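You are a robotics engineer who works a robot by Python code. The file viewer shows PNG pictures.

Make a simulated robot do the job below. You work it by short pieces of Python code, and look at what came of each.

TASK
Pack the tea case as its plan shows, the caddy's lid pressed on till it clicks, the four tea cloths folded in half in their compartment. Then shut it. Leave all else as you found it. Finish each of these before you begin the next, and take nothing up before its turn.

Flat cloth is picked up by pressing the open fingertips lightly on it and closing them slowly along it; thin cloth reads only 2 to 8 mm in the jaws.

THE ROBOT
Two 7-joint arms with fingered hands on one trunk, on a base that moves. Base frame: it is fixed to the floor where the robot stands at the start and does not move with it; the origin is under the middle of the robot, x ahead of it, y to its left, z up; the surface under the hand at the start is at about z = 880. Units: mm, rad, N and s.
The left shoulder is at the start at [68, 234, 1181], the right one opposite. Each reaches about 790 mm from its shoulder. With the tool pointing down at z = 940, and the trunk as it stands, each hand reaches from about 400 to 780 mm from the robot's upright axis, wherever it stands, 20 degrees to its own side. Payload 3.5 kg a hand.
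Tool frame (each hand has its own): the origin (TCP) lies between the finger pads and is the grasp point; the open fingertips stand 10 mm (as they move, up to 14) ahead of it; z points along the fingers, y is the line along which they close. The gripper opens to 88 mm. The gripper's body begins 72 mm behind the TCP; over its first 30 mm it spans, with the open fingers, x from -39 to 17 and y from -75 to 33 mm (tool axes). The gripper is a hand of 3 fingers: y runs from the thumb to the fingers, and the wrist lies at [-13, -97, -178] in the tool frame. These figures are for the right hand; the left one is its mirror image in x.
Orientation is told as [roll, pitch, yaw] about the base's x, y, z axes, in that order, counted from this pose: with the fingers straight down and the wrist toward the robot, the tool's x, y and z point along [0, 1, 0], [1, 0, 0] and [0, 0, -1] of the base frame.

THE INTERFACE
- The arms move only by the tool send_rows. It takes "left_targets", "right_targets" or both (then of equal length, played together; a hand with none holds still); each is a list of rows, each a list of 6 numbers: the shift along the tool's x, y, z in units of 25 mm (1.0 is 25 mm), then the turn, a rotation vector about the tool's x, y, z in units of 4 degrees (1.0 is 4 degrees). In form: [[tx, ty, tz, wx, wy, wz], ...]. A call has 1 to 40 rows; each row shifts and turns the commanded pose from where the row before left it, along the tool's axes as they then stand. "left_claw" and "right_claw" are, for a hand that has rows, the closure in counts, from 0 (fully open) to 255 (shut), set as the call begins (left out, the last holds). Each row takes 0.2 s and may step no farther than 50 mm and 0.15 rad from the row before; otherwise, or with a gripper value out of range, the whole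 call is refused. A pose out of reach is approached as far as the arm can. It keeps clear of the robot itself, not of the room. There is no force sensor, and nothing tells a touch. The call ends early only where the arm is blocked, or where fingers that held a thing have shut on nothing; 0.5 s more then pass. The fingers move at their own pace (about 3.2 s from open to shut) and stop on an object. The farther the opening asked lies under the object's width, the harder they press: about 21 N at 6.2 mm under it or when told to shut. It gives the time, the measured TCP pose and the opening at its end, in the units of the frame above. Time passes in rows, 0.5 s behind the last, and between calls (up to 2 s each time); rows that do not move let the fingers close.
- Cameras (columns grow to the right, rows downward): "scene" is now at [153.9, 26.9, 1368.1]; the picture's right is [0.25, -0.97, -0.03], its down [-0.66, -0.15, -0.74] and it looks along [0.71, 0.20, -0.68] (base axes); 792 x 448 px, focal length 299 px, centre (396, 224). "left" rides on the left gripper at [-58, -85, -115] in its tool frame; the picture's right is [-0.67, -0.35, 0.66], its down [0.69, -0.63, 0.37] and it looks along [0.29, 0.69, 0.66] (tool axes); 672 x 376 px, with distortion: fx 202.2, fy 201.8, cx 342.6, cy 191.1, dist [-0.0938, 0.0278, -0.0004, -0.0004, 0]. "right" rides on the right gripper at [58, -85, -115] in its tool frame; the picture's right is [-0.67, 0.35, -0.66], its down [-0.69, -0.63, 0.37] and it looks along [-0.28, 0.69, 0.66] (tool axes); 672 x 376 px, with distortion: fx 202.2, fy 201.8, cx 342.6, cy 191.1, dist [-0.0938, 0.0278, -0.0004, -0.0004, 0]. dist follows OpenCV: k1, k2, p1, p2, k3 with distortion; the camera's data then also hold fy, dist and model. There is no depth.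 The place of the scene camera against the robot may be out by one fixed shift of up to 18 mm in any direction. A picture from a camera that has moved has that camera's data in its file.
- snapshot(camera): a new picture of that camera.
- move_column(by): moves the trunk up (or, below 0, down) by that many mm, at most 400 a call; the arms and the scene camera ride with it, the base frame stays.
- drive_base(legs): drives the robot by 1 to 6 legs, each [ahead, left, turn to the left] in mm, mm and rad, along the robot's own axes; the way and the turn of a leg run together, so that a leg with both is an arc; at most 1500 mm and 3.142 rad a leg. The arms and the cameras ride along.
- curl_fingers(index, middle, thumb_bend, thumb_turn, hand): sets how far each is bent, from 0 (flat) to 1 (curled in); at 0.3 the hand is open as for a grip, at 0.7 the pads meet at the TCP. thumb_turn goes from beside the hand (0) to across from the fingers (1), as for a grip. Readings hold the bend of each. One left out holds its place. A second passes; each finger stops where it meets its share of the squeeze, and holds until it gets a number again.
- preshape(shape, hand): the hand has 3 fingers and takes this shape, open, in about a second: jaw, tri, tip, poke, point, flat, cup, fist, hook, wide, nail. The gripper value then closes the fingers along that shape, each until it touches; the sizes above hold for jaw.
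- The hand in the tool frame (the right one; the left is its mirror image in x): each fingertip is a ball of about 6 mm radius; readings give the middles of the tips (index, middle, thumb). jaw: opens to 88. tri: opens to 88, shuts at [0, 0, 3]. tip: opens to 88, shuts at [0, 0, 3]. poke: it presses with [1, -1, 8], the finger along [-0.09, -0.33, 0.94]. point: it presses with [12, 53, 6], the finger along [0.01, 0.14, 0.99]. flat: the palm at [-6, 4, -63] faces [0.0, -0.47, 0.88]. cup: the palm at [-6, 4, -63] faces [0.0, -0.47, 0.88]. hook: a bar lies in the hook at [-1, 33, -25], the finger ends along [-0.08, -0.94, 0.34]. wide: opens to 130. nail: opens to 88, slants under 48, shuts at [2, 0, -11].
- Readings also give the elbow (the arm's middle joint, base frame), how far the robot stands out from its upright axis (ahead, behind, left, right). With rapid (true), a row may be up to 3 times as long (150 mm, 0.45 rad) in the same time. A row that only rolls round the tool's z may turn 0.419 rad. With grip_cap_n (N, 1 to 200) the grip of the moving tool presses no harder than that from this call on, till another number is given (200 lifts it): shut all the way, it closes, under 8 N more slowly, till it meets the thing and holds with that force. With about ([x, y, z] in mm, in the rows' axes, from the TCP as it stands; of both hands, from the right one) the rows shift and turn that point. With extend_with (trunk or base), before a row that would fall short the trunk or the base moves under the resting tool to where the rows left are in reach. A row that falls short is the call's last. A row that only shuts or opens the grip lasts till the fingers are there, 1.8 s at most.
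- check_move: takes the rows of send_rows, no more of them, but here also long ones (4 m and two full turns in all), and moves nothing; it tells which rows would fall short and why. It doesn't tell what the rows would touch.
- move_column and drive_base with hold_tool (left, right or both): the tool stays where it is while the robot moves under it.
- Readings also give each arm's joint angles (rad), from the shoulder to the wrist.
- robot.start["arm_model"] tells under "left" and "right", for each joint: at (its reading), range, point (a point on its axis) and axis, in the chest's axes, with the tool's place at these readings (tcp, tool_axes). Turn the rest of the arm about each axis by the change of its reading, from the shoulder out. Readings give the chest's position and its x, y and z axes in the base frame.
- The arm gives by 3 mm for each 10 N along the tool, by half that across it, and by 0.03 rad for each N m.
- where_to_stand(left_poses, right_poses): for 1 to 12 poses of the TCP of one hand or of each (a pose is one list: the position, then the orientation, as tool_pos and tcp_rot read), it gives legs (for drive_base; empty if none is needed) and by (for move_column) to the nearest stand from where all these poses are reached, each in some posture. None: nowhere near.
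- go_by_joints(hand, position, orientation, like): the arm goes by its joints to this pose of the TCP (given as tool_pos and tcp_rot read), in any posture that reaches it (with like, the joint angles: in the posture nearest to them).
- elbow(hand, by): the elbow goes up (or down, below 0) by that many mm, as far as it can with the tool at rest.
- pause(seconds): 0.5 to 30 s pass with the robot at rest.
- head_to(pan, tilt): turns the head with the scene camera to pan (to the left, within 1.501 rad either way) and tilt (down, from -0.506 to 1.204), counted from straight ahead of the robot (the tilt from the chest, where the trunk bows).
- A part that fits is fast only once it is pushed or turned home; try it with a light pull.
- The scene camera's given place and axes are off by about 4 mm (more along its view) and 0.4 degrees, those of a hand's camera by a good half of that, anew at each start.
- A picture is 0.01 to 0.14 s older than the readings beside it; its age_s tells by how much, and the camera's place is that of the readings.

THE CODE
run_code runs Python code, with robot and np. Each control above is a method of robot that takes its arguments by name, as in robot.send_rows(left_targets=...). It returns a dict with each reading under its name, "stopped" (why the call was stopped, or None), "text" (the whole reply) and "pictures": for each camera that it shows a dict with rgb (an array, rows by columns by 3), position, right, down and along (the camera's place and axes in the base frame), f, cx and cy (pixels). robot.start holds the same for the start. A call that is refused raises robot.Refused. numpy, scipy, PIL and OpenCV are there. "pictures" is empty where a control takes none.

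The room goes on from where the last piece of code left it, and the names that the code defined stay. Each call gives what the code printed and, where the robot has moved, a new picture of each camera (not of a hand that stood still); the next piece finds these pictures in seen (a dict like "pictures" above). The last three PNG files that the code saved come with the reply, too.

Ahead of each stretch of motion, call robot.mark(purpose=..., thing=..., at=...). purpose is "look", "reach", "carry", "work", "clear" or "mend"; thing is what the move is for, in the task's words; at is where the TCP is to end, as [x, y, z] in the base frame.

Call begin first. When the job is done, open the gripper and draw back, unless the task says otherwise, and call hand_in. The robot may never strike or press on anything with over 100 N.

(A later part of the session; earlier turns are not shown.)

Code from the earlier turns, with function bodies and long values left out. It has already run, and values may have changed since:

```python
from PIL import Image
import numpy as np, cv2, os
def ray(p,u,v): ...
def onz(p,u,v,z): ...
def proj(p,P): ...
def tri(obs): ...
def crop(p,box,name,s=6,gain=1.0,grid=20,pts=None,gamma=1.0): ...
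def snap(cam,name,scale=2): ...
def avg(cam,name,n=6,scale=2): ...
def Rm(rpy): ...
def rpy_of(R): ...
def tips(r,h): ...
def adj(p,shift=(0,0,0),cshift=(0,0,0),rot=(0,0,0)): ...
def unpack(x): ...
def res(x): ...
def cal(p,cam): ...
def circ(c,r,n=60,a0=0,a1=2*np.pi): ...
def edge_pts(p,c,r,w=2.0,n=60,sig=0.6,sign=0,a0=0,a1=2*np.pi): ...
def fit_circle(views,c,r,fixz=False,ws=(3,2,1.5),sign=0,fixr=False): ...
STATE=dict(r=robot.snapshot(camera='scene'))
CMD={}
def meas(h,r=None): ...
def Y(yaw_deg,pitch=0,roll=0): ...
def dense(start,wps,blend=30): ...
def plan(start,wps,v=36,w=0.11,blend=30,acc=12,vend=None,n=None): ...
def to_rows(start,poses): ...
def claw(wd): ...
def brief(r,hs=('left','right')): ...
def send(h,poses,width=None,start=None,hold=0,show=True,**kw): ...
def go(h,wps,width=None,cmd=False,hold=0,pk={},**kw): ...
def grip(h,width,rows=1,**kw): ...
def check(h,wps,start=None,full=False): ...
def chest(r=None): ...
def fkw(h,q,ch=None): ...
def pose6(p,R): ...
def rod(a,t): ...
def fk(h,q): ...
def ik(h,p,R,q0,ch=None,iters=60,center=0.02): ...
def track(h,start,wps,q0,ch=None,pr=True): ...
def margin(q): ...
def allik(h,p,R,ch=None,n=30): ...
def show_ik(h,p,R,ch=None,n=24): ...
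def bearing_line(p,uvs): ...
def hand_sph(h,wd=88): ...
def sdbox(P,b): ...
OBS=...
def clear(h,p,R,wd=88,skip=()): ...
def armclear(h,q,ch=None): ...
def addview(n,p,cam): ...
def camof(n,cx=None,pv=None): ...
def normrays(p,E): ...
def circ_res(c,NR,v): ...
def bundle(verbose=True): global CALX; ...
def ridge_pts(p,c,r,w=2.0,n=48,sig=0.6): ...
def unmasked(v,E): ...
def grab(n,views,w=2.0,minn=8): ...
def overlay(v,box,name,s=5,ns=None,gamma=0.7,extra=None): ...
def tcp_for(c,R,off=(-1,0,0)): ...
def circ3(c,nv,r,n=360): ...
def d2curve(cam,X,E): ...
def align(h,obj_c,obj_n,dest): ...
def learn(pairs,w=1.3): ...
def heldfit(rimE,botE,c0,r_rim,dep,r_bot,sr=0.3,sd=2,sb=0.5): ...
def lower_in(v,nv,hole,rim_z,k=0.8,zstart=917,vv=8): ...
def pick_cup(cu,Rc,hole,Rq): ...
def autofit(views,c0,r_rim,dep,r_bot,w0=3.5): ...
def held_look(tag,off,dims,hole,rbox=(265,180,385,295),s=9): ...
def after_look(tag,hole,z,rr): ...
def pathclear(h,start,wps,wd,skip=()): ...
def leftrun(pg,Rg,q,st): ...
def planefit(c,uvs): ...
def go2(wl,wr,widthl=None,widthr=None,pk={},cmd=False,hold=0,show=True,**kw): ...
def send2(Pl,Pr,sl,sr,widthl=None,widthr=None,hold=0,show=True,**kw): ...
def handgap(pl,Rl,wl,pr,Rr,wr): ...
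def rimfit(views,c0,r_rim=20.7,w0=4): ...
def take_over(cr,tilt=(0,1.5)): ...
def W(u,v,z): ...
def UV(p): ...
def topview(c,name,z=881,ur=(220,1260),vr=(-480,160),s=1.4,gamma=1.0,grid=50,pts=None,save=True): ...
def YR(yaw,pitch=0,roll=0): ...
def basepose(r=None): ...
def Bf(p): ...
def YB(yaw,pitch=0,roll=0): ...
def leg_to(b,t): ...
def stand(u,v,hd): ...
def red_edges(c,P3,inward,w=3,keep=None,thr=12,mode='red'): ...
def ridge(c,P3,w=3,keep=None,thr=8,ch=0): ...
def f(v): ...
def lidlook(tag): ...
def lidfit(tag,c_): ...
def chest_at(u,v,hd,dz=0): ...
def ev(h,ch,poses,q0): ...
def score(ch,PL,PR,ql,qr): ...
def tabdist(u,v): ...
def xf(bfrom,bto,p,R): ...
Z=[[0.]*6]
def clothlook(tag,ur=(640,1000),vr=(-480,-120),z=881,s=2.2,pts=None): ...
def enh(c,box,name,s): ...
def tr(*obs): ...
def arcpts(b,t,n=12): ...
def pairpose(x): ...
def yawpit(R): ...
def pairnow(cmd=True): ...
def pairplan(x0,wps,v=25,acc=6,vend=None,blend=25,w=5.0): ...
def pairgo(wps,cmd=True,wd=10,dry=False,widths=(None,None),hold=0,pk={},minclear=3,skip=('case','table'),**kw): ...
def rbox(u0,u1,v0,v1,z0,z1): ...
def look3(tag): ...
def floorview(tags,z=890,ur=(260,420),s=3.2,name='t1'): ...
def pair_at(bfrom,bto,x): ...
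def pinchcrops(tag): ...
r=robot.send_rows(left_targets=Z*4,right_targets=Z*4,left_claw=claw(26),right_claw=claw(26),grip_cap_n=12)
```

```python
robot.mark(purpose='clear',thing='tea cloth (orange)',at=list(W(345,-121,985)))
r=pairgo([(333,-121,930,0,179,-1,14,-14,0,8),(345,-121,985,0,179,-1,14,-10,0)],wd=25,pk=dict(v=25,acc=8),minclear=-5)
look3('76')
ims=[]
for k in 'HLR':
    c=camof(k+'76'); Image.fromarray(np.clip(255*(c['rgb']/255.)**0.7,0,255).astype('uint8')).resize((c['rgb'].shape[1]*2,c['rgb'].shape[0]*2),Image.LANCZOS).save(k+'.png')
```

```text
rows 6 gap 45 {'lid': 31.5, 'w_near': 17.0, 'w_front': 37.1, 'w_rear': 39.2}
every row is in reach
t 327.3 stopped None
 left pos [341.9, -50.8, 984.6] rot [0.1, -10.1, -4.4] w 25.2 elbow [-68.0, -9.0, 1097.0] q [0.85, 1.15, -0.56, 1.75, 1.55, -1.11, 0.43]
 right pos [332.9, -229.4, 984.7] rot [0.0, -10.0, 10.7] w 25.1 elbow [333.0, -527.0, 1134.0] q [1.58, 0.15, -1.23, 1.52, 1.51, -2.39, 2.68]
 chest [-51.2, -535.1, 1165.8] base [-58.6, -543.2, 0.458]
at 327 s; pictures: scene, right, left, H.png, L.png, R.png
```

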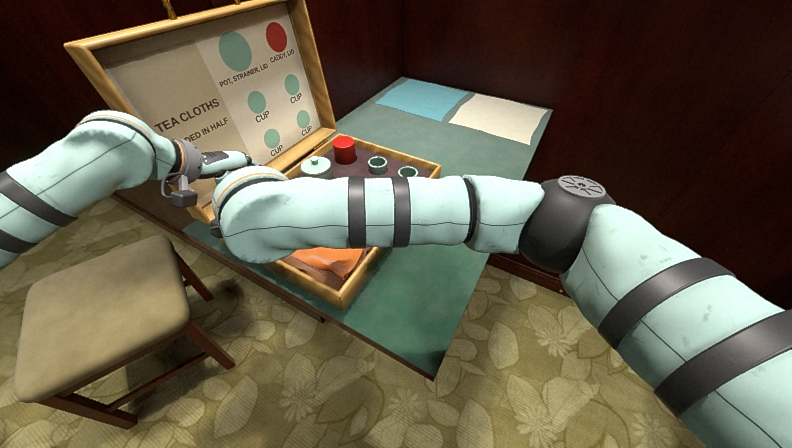

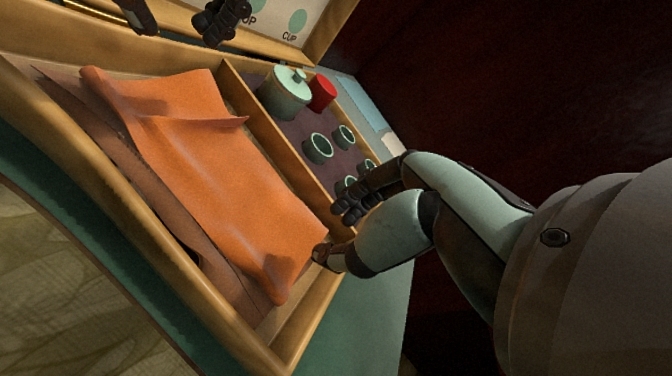

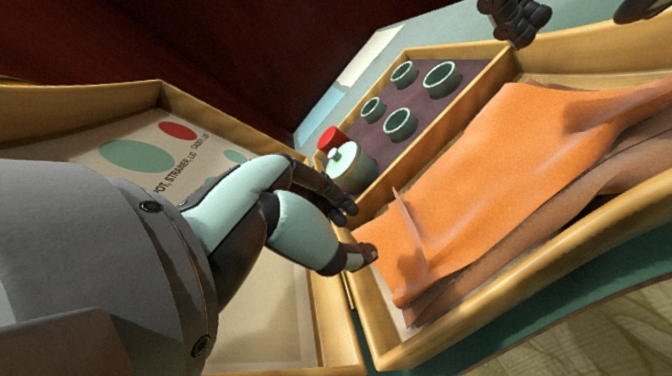

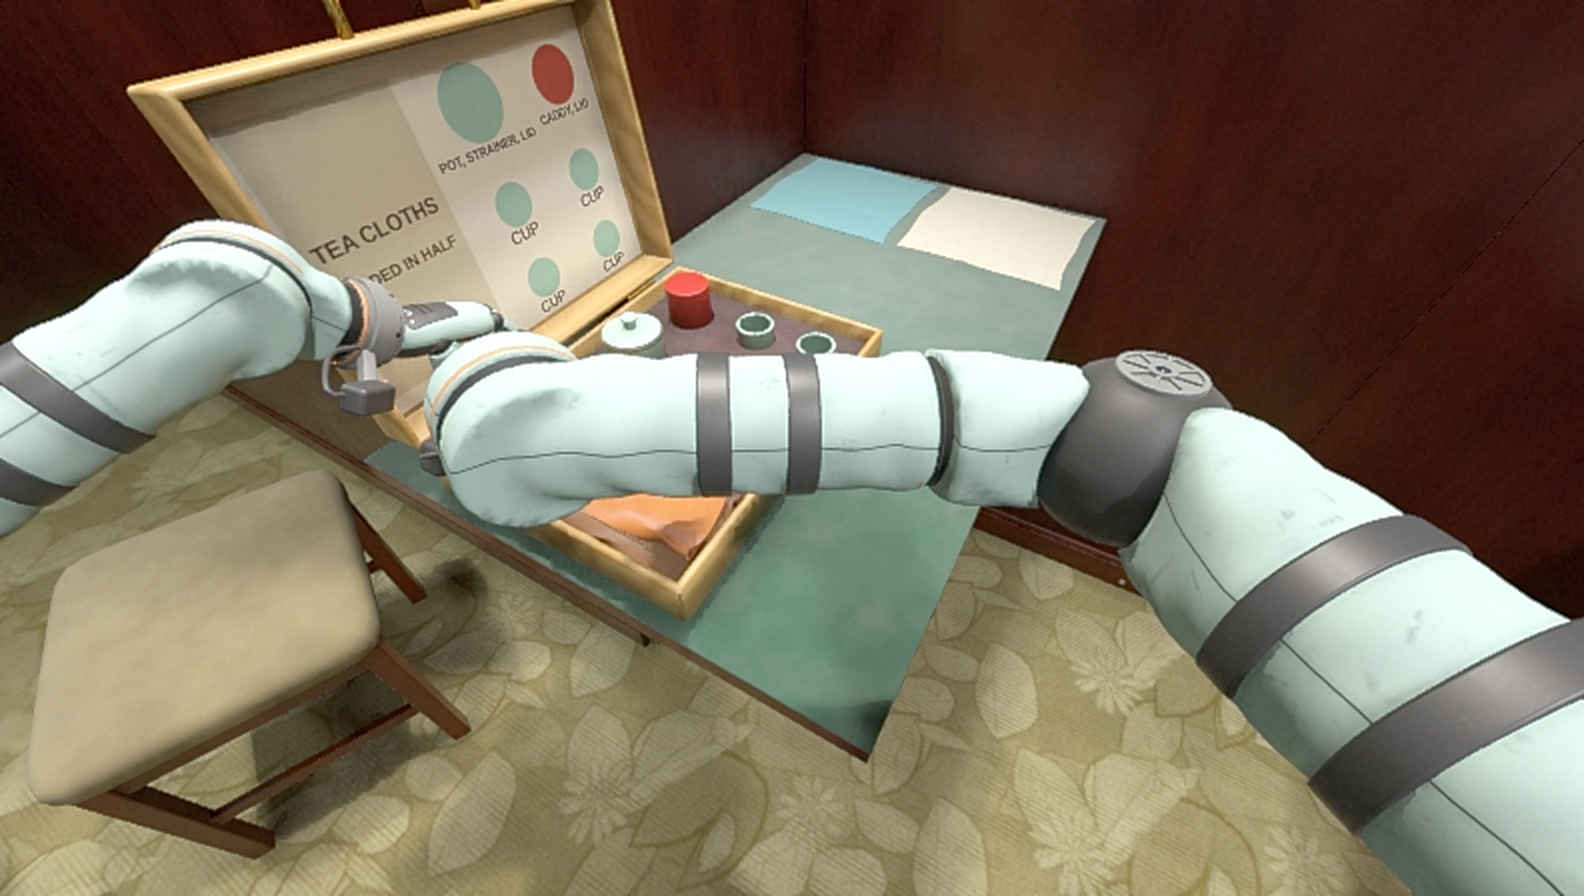

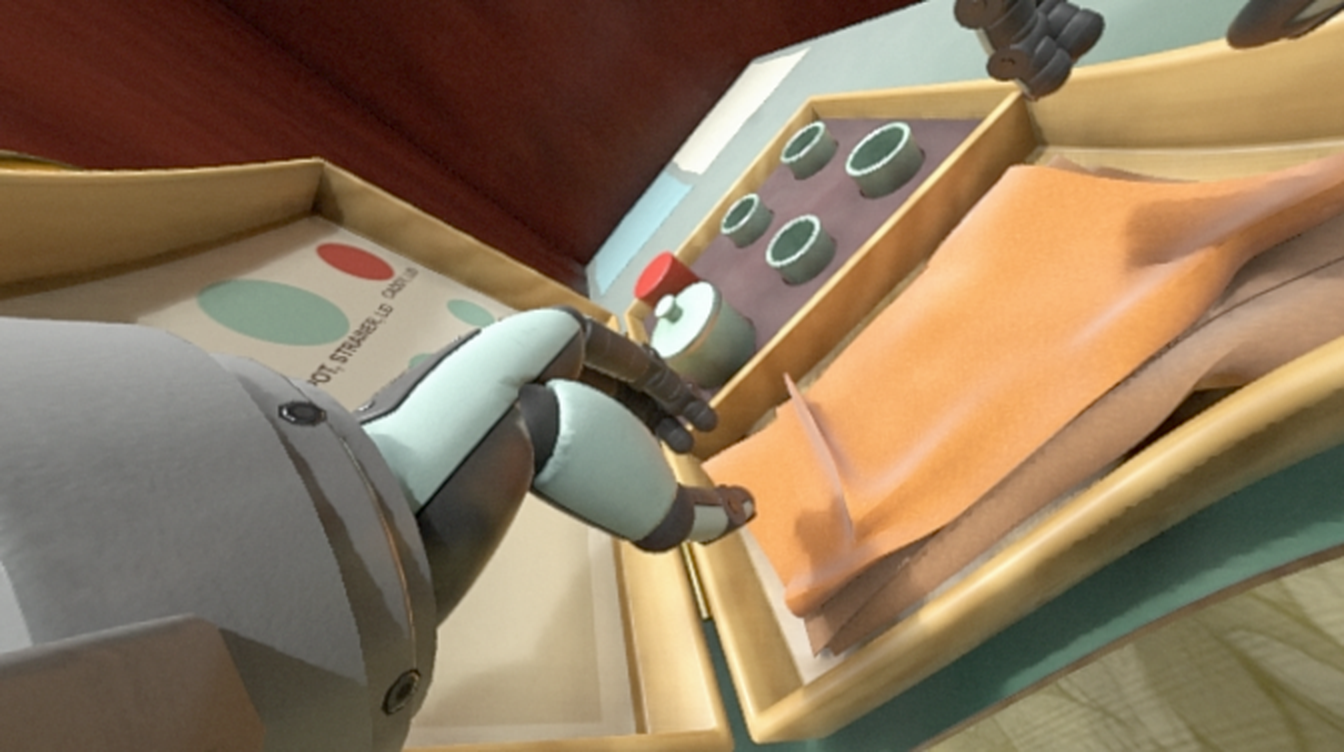

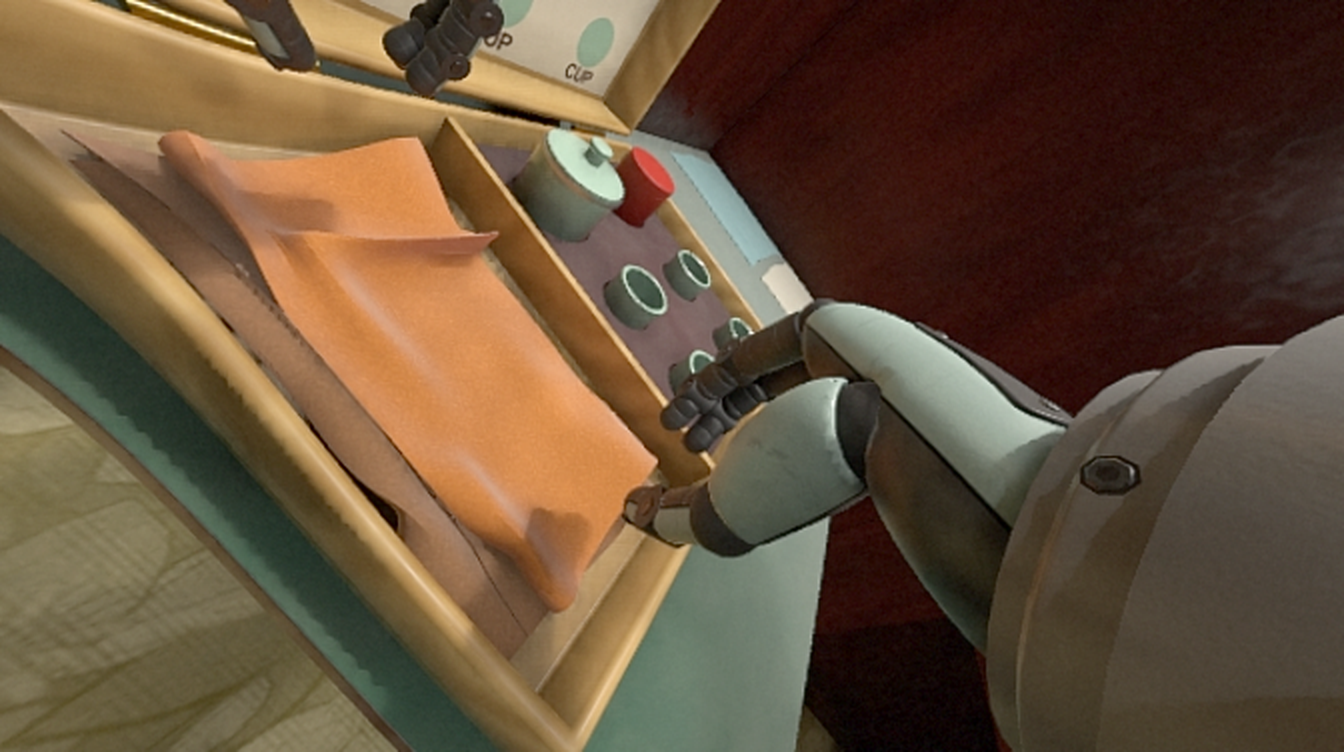

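```python
crop(camof('L76'),(335,170,475,340),'L',s=7,gamma=0.8,grid=10)
crop(camof('R76'),(65,50,265,170),'R',s=7,gamma=0.6,grid=10)
floorview(['L76','R76'],z=905,ur=(270,460),s=3)
```

```text
at 327 s; pictures: L.png, R.png, t1.png
```

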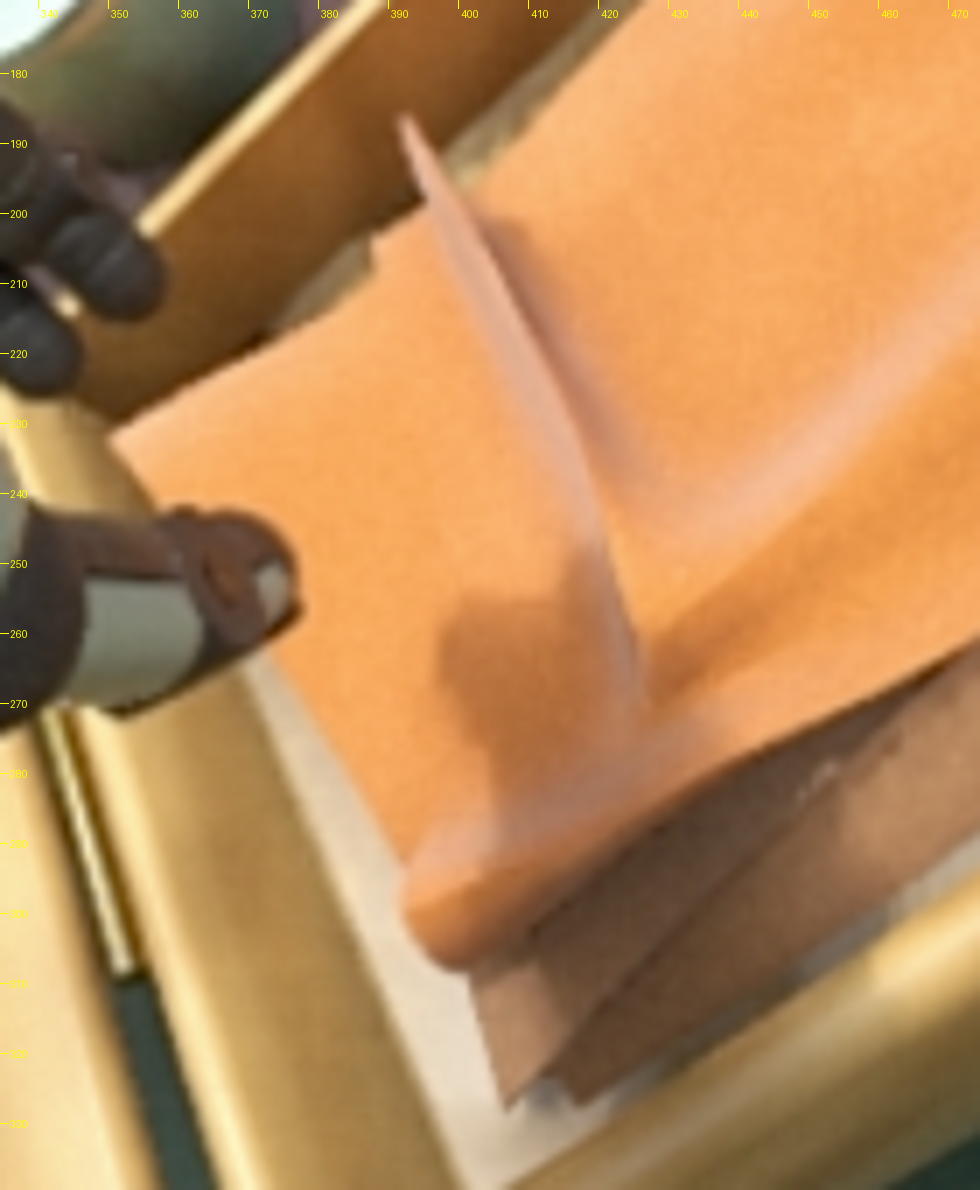

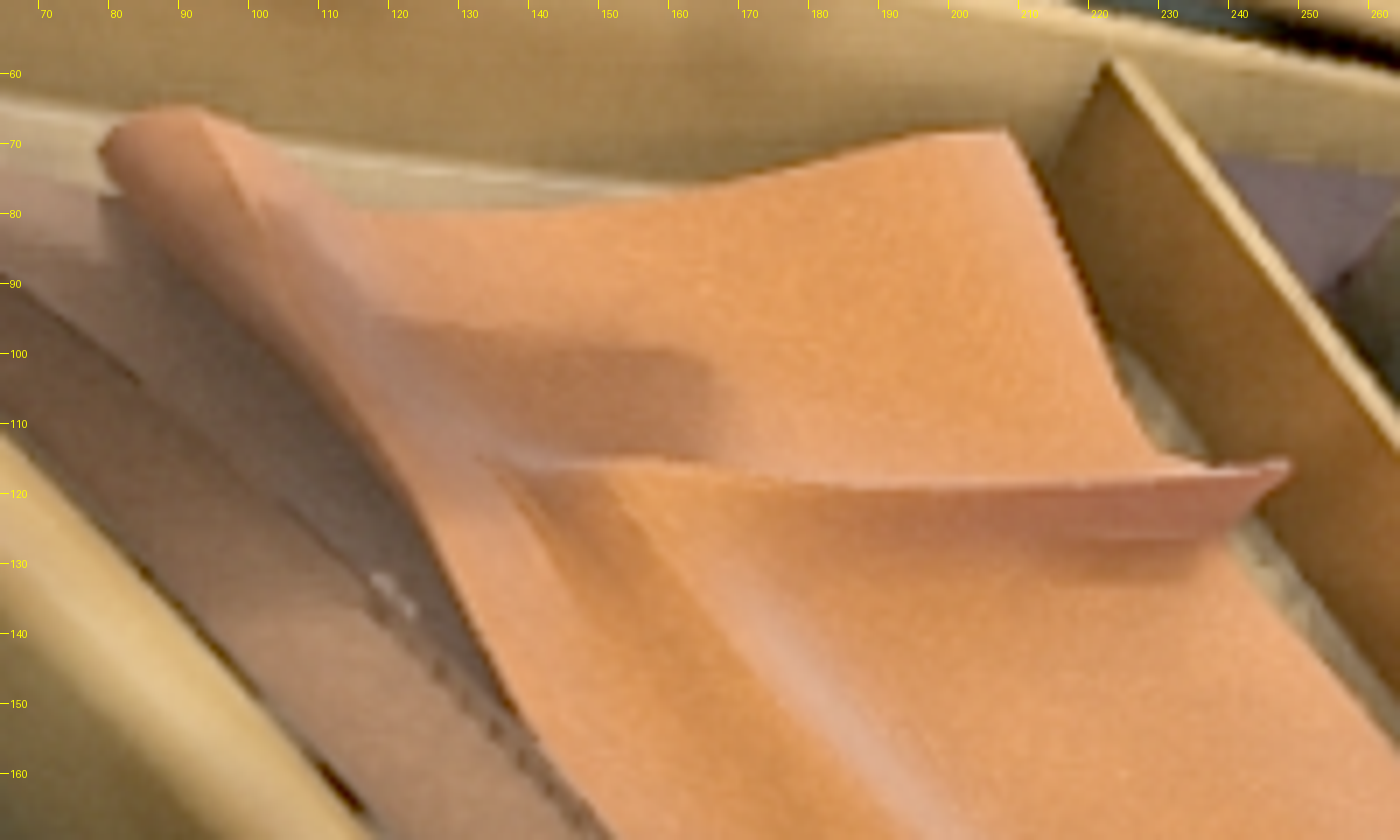

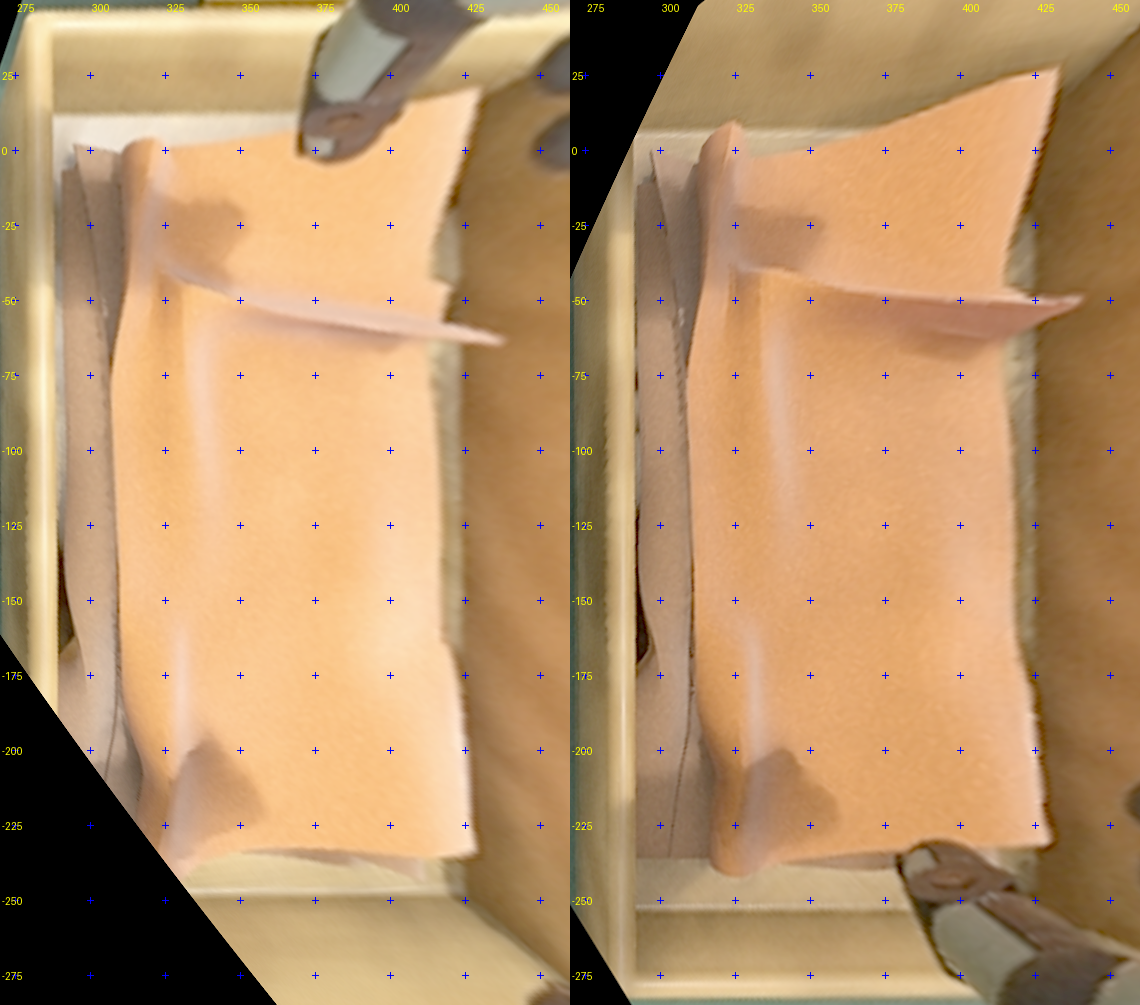

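```python
print('apex',tr(('L76',392.3,186),('R76',249,116)))
print('small corner',tr(('L76',387.7,203.6),('R76',230,114.5)))
print('bottom corner',tr(('L76',350,232),('R76',208,68)))
print('crease root',tr(('L76',425.5,270),('R76',134,115)))
print('fold left end',tr(('L76',395,298),('R76',88,66)))
print('right corner',tr(('L76',505,84),('R76',329,230)))
print('crease right foot',tr(('L76',401,197),('R76',239.5,126.5)))
print(UV(camof('L76')['position']),UV(camof('R76')['position']))
crop(camof('L75'),(320,135,420,260),'L',s=9,gamma=0.9,grid=10)
a=camof('L76')['rgb'].astype(float); g=cv2.GaussianBlur(a.sum(2),(0,0),0.8); hp=g-cv2.GaussianBlur(g,(0,0),4)
Image.fromarray(np.clip(128+hp*14,0,255).astype('uint8')).crop((335,170,475,340)).resize((980,1190),Image.BICUBIC).save('t.png')
a=camof('R76')['rgb'].astype(float); g=cv2.GaussianBlur(a.sum(2),(0,0),0.8); hp=g-cv2.GaussianBlur(g,(0,0),4)
Image.fromarray(np.clip(128+hp*14,0,255).astype('uint8')).crop((65,50,265,170)).resize((1400,840),Image.BICUBIC).save('t1.png')
```

```text
apex (array([413. , -67.1, 927.7]), [0.5, 0.5])
small corner (array([414. , -46.7, 907.9]), [2.0, 2.0])
bottom corner (array([418.9,  14.1, 915.9]), [0.7, 0.7])
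crease root (array([323.1, -40.1, 907.4]), [0.6, 0.6])
fold left end (array([314.9,  -6.2, 918.2]), [0.1, 0.1])
right corner (array([ 424.5, -230. ,  908.5]), [1.0, 1.0])
crease right foot (array([414. , -63.7, 904.6]), [0.9, 0.9])
[ 238.536  -87.403 1084.75 ] [ 234.805 -178.635 1079.967]
at 327 s; pictures: L.png, t.png, t1.png
```

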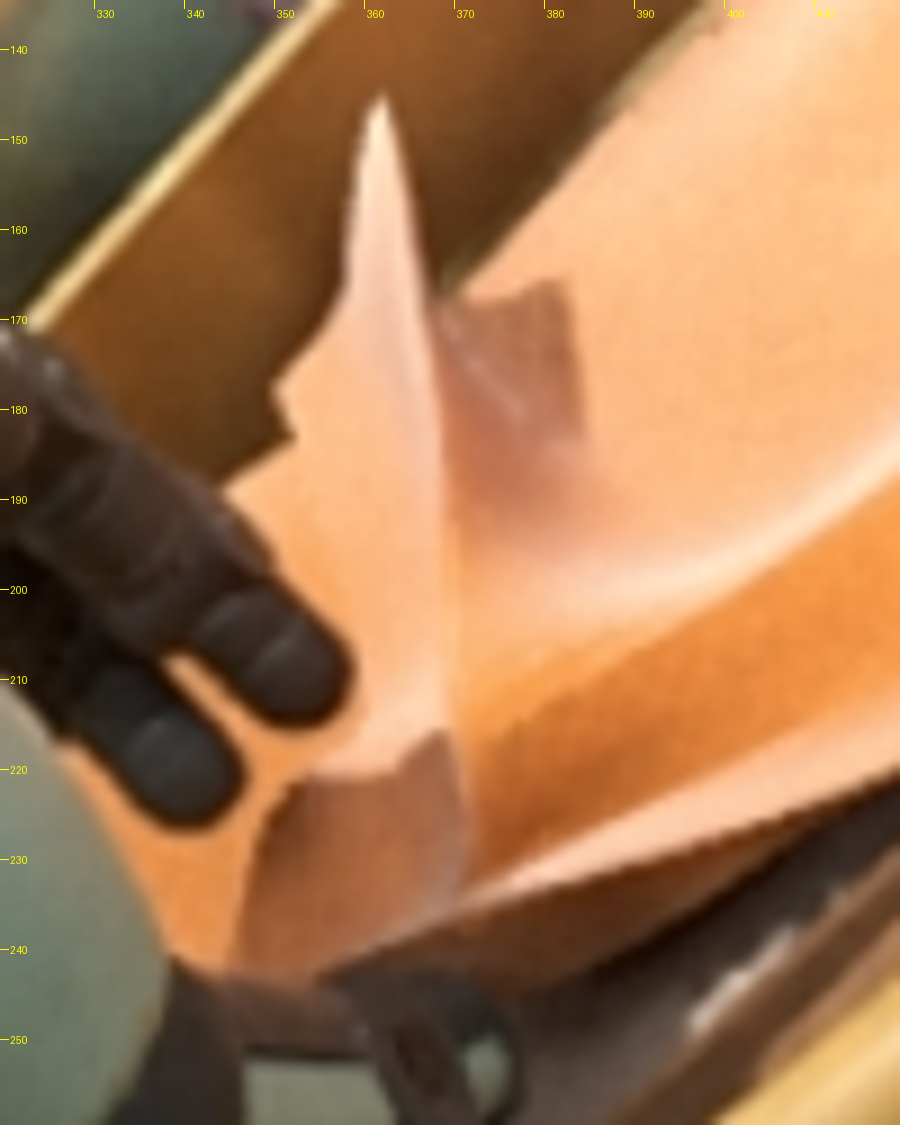

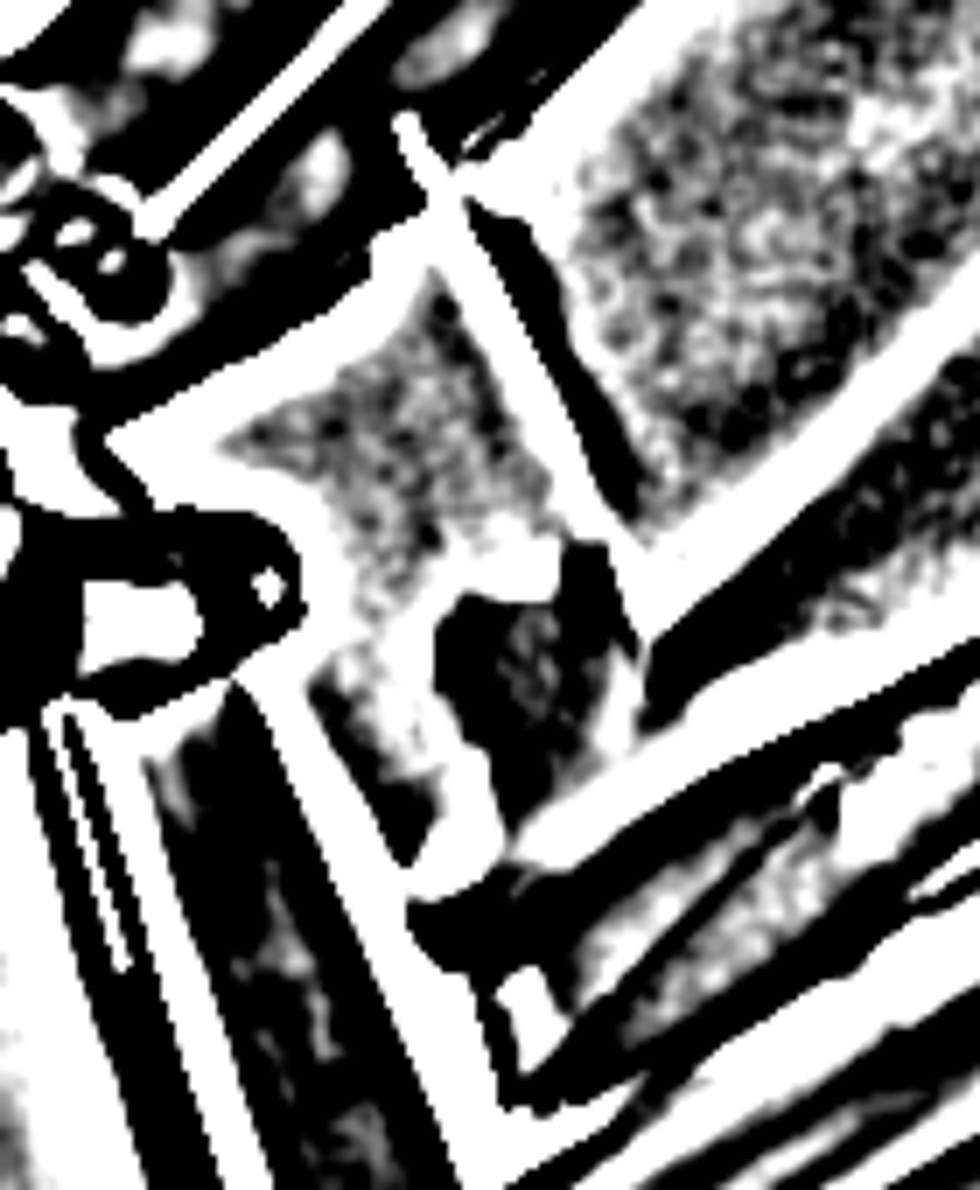

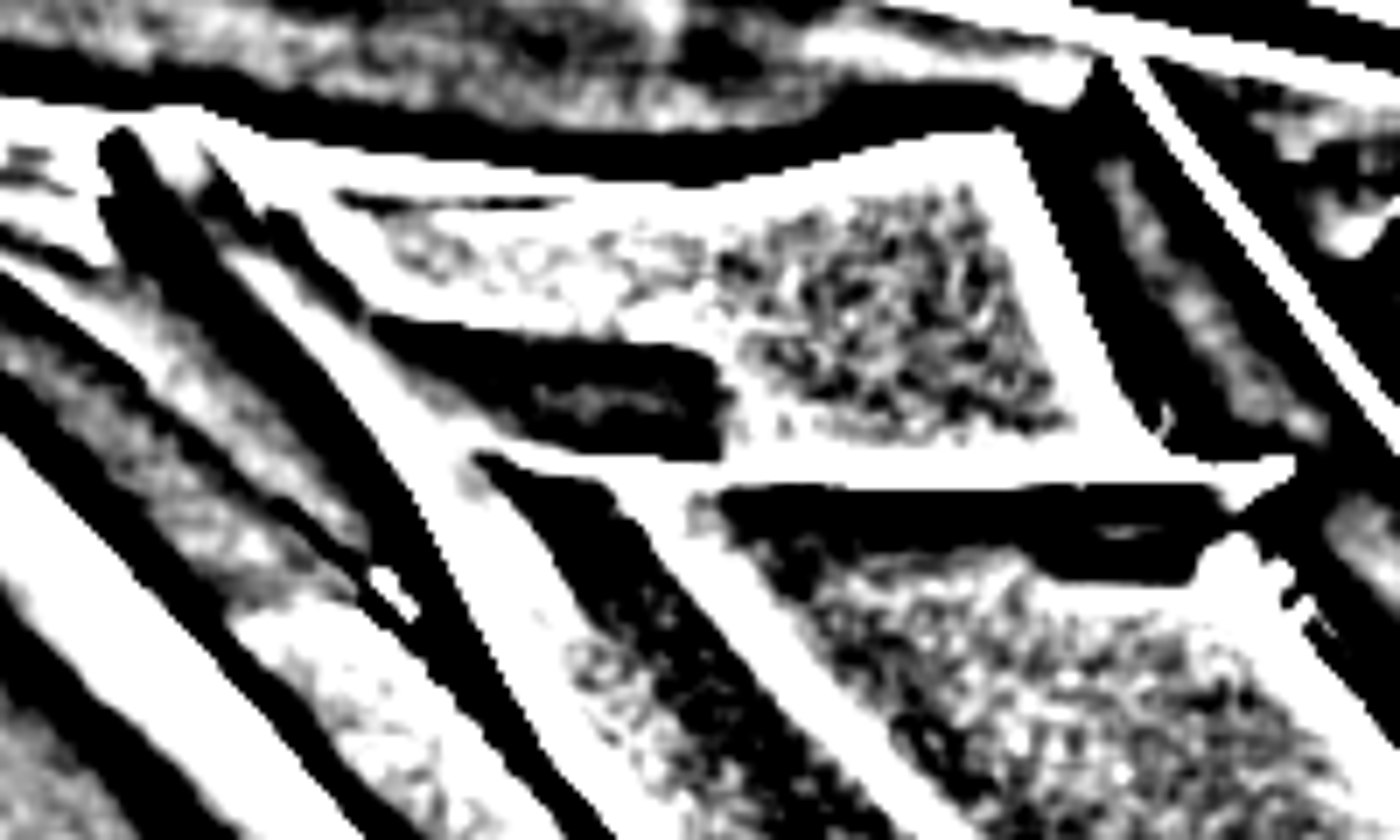

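```python
r=STATE['r']; print(r['left_fingertips'], r['left_width'])
tips=np.array(r['left_fingertips'],float); 
p,R=meas('left')
if np.abs(tips).max()>200: tt=(tips-p)@R
else: tt=tips
print(tt)
th=tt[2]
def thumbpose(u,v,zb,yaw=-1,pit=-14,roll=0):
    R=YR(yaw,pit,roll); return (W(u,v,zb+6)-R@th,R)
for a in [(386,-44,903),(384,-25,903),(376,-7,903)]:
    p,R=thumbpose(*a); print(UV(p).round(1),[UV(p+R@t).round(1) for t in tt],clear('left',p,R,25,('case','table')))
```

```text
[[-5.2, 18.8, 3.5], [8.8, 18.7, 2.8], [0.7, -19.8, 2.0]] 25.2
[[ -5.2  18.8   3.5]
 [  8.8  18.7   2.8]
 [  0.7 -19.8   2. ]]
[404.7 -45.  915.7] [array([423.7, -50.6, 916.9]), array([423.7, -36.6, 917.5]), array([386., -44., 909.])] {'lid': 34.3, 'handle': 199.2, 'wall': 177.3, 'back': 790.5, 'pot': 37.5, 'w_near': 56.1, 'w_div': 8.8, 'w_front': 154.8, 'w_rear': 52.3}
[402.7 -26.  915.7] [array([421.7, -31.6, 916.9]), array([421.7, -17.6, 917.5]), array([384., -25., 909.])] {'lid': 15.9, 'handle': 191.6, 'wall': 163.3, 'back': 792.5, 'pot': 39.5, 'w_near': 56.0, 'w_div': 10.7, 'w_front': 172.0, 'w_rear': 33.5}
[394.7  -8.  915.7] [array([413.7, -13.6, 916.9]), array([413.7,   0.4, 917.5]), array([376.,  -7., 909.])] {'lid': -0.3, 'handle': 189.6, 'wall': 155.2, 'back': 800.5, 'pot': 47.6, 'w_near': 55.9, 'w_div': 18.3, 'w_front': 188.6, 'w_rear': 15.5}
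at 327 s; pictures: none, as the robot has not moved
```

```python
for yaw,pit,roll in [(5,-20,0),(10,-20,0),(0,-20,10),(0,-20,-10),(6,-20,8),(6,-20,-8)]:
    p,R=thumbpose(376,-5,903,yaw,pit,roll); c=clear('left',p,R,25,('case','table'))
    print((yaw,pit,roll),UV(p).round(1),[UV(p+R@t).round(1) for t in tt[:2]],{k:v for k,v in c.items() if v<40},'wrist',UV(p+R@np.array([13,-97,-178])).round(0),'gap',round(handgap(p,R,25,*CMD['right'],25)))
    p,R=thumbpose(386,-44,903,yaw,pit,roll); print('    start gap',round(handgap(p,R,25,*CMD['right'],25)))
```

```text
(5, -20, 0) [393.9  -4.1 917.7] [array([413.2,  -7.7, 920.8]), array([411.6,   6.2, 921.4])] {'lid': 6.9, 'w_div': 21.2, 'w_rear': 9.8} wrist [ 241.   -4. 1052.] gap 99
    start gap 74
(10, -20, 0) [393.8  -2.6 917.7] [array([413.3,  -4.4, 920.8]), array([410.5,   9.3, 921.4])] {'lid': 6.4, 'w_div': 21.1, 'w_rear': 6.7} wrist [ 242.  -16. 1052.] gap 95
    start gap 63
(0, -20, 10) [394.   -6.  917.5] [array([413.1, -10.5, 919.9]), array([412. ,   3.1, 922.7])] {'lid': 21.3, 'w_near': 34.2, 'w_div': 20.9, 'w_rear': 13.4} wrist [ 242.  -24. 1051.] gap 92
    start gap 56
(0, -20, -10) [393.9  -5.3 917.7] [array([412.4, -11.1, 921.8]), array([412.9,   2.8, 920.1])] {'lid': -25.8, 'w_div': 20.7, 'w_rear': 11.4} wrist [ 244.   38. 1047.] gap 117
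    start gap 89
(6, -20, 8) [394.   -4.1 917.5] [array([413.4,  -6.7, 920. ]), array([411. ,   6.9, 922.5])] {'lid': 17.8, 'w_near': 36.7, 'w_div': 20.6, 'w_rear': 9.6} wrist [ 244.  -32. 1052.] gap 84
    start gap 49
(6, -20, -8) [393.8  -3.5 917.7] [array([412.9,  -7.2, 921.6]), array([411.8,   6.7, 920.4])] {'lid': -10.4, 'w_div': 21.6, 'w_rear': 8.1} wrist [ 240.   18. 1048.] gap 106
    start gap 81
at 327 s; pictures: none, as the robot has not moved
```

```python
A=(0,-20,8)
p1,R1=thumbpose(386,-43,930,*A); p2,_=thumbpose(386,-45,903,*A)
robot.mark(purpose='mend',thing='tea cloth (orange): smooth the crease',at=list(p2))
print(check('left',[(p1,R1,12),(p2,R1)]))
r=go('left',[(p1,R1,12),(p2,R1)],cmd=True,pk=dict(v=25,acc=8,vend=4))
look3('77')
crop(camof('R77'),(65,30,285,170),'R',s=6,gamma=0.6,grid=10)
crop(camof('L77'),(310,130,470,330),'L',s=5,gamma=0.8,grid=10)
```

```text
every row is in reach
left fingertips at the last pose, as now bent (base frame): [[420.0, -74.0, 920.0], [419.0, -60.0, 923.0], [382.0, -67.0, 909.0]]
{'stopped': None, 'text': 'every row is in reach\nleft fingertips at the last pose, as now bent (base frame): [[420.0, -74.0, 920.0], [419.0, -60.0, 923.0], [382.0, -67.0, 909.0]]', 'every row is in reach': '', 'left fingertips at the last pose, as now bent (base frame)': [[420.0, -74.0, 920.0], [419.0, -60.0, 923.0], [382.0, -67.0, 909.0]], 'pictures': {}}
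t 329.4 stopped None
 left pos [399.9, -69.4, 917.4] rot [7.8, -20.2, -3.5] w 25.2 elbow [-39.0, -42.0, 1027.0] q [0.76, 0.9, -0.59, 1.67, 0.98, -0.87, 0.48]
 chest [-51.2, -535.1, 1165.8] base [-58.6, -543.2, 0.458]
at 329 s; pictures: scene, left, R.png, L.png
```

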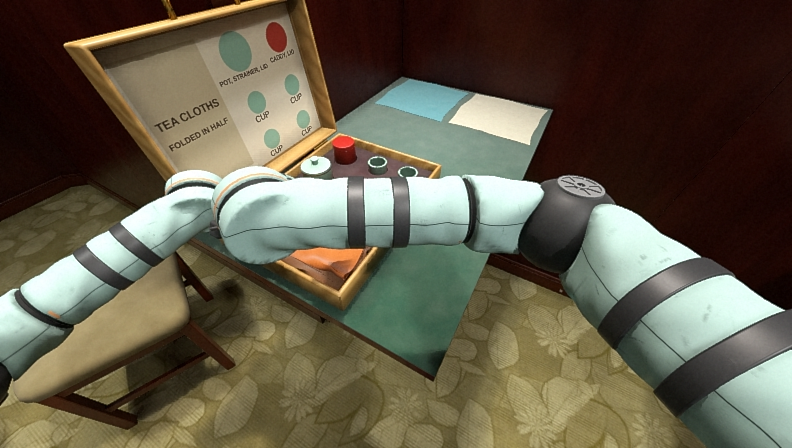

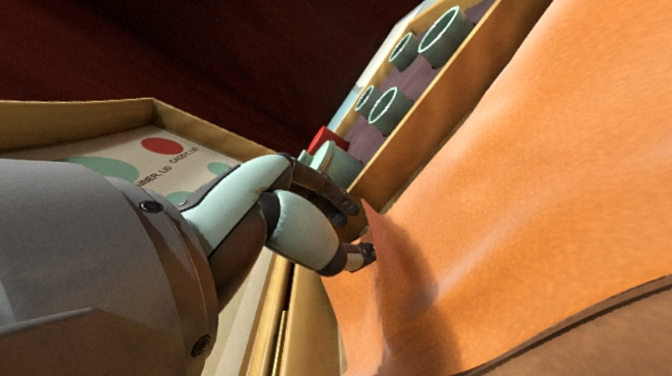

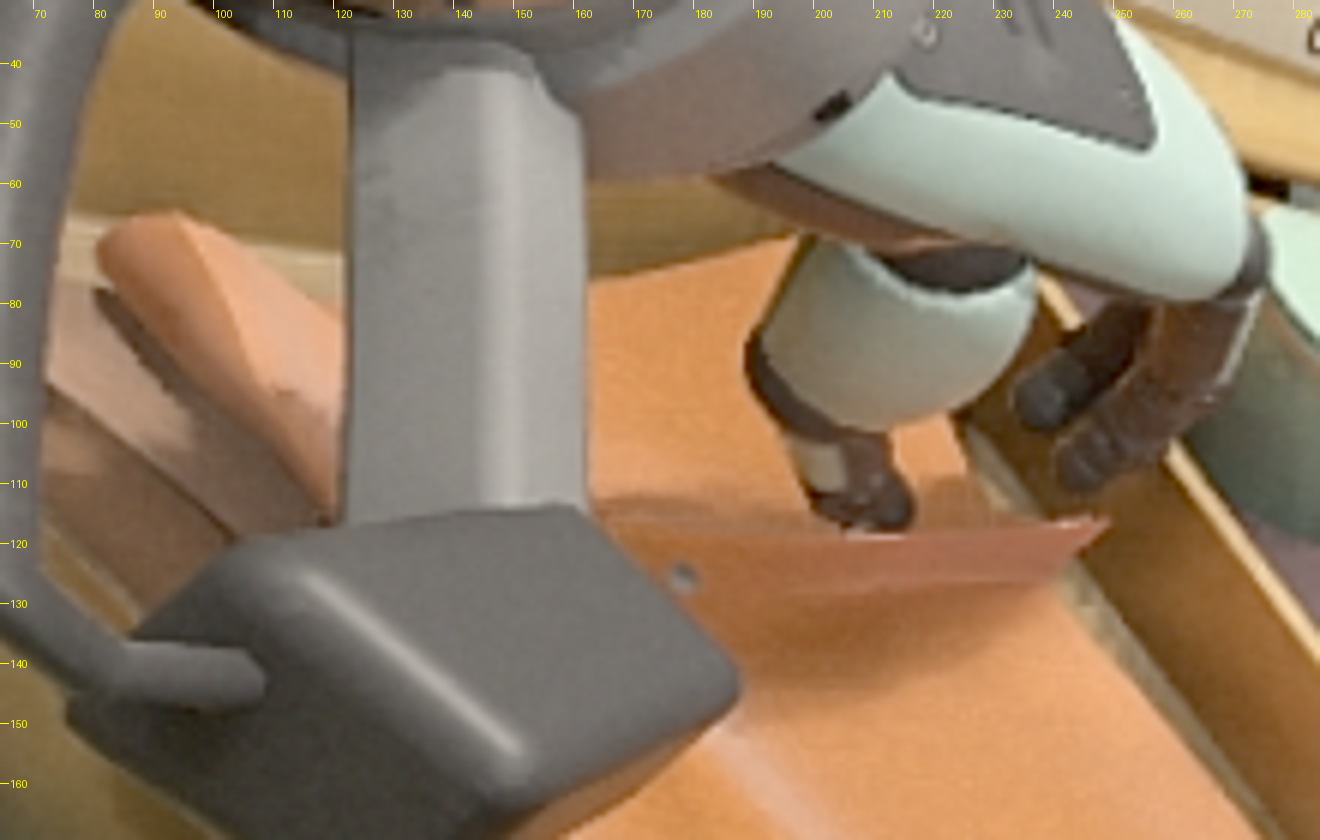

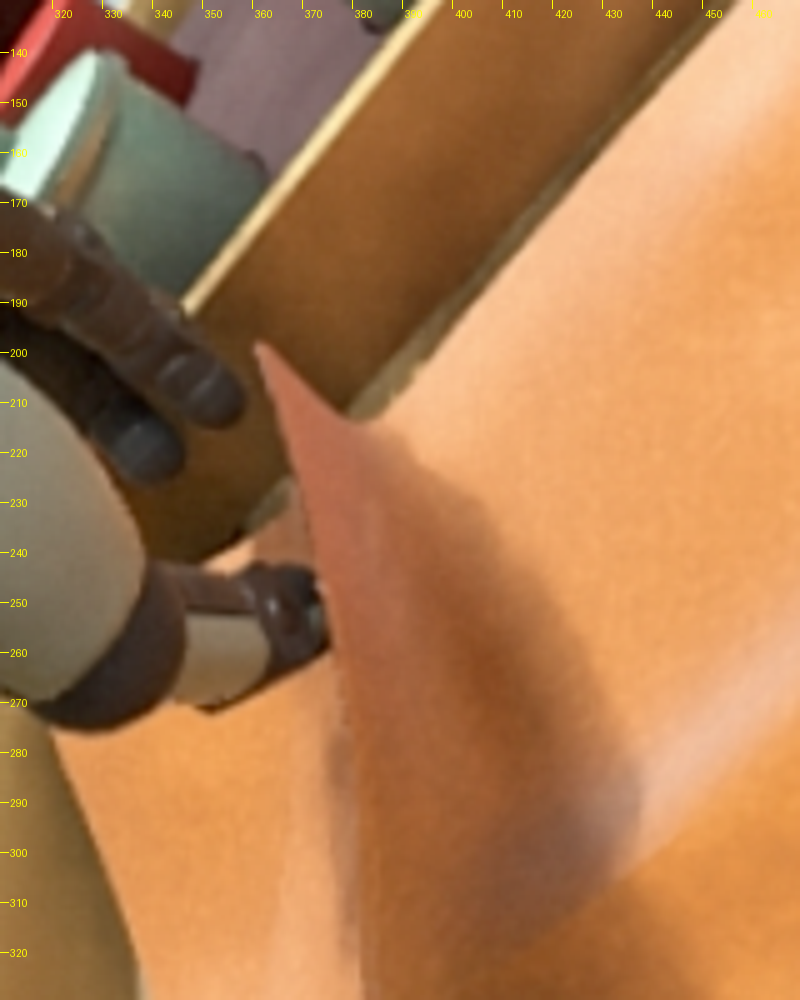

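```python
p3,_=thumbpose(386,-44,900.5,*A); p4,_=thumbpose(385,-27,900.5,*A)
robot.mark(purpose='mend',thing='tea cloth (orange): smooth the crease',at=list(p4))
r=go('left',[(p3,R1,1),(p4,R1)],cmd=True,pk=dict(v=6,acc=3))
look3('78')
crop(camof('R78'),(65,30,285,170),'R',s=6,gamma=0.6,grid=10)
crop(camof('L78'),(310,130,470,330),'L',s=5,gamma=0.8,grid=10)
```

```text
t 330.6 stopped None
 left pos [400.0, -50.4, 915.2] rot [7.8, -20.2, -3.5] w 25.2 elbow [-41.0, -38.0, 1033.0] q [0.77, 0.92, -0.6, 1.62, 1.03, -0.82, 0.4]
 chest [-51.2, -535.1, 1165.8] base [-58.6, -543.2, 0.458]
at 331 s; pictures: scene, left, R.png, L.png
```

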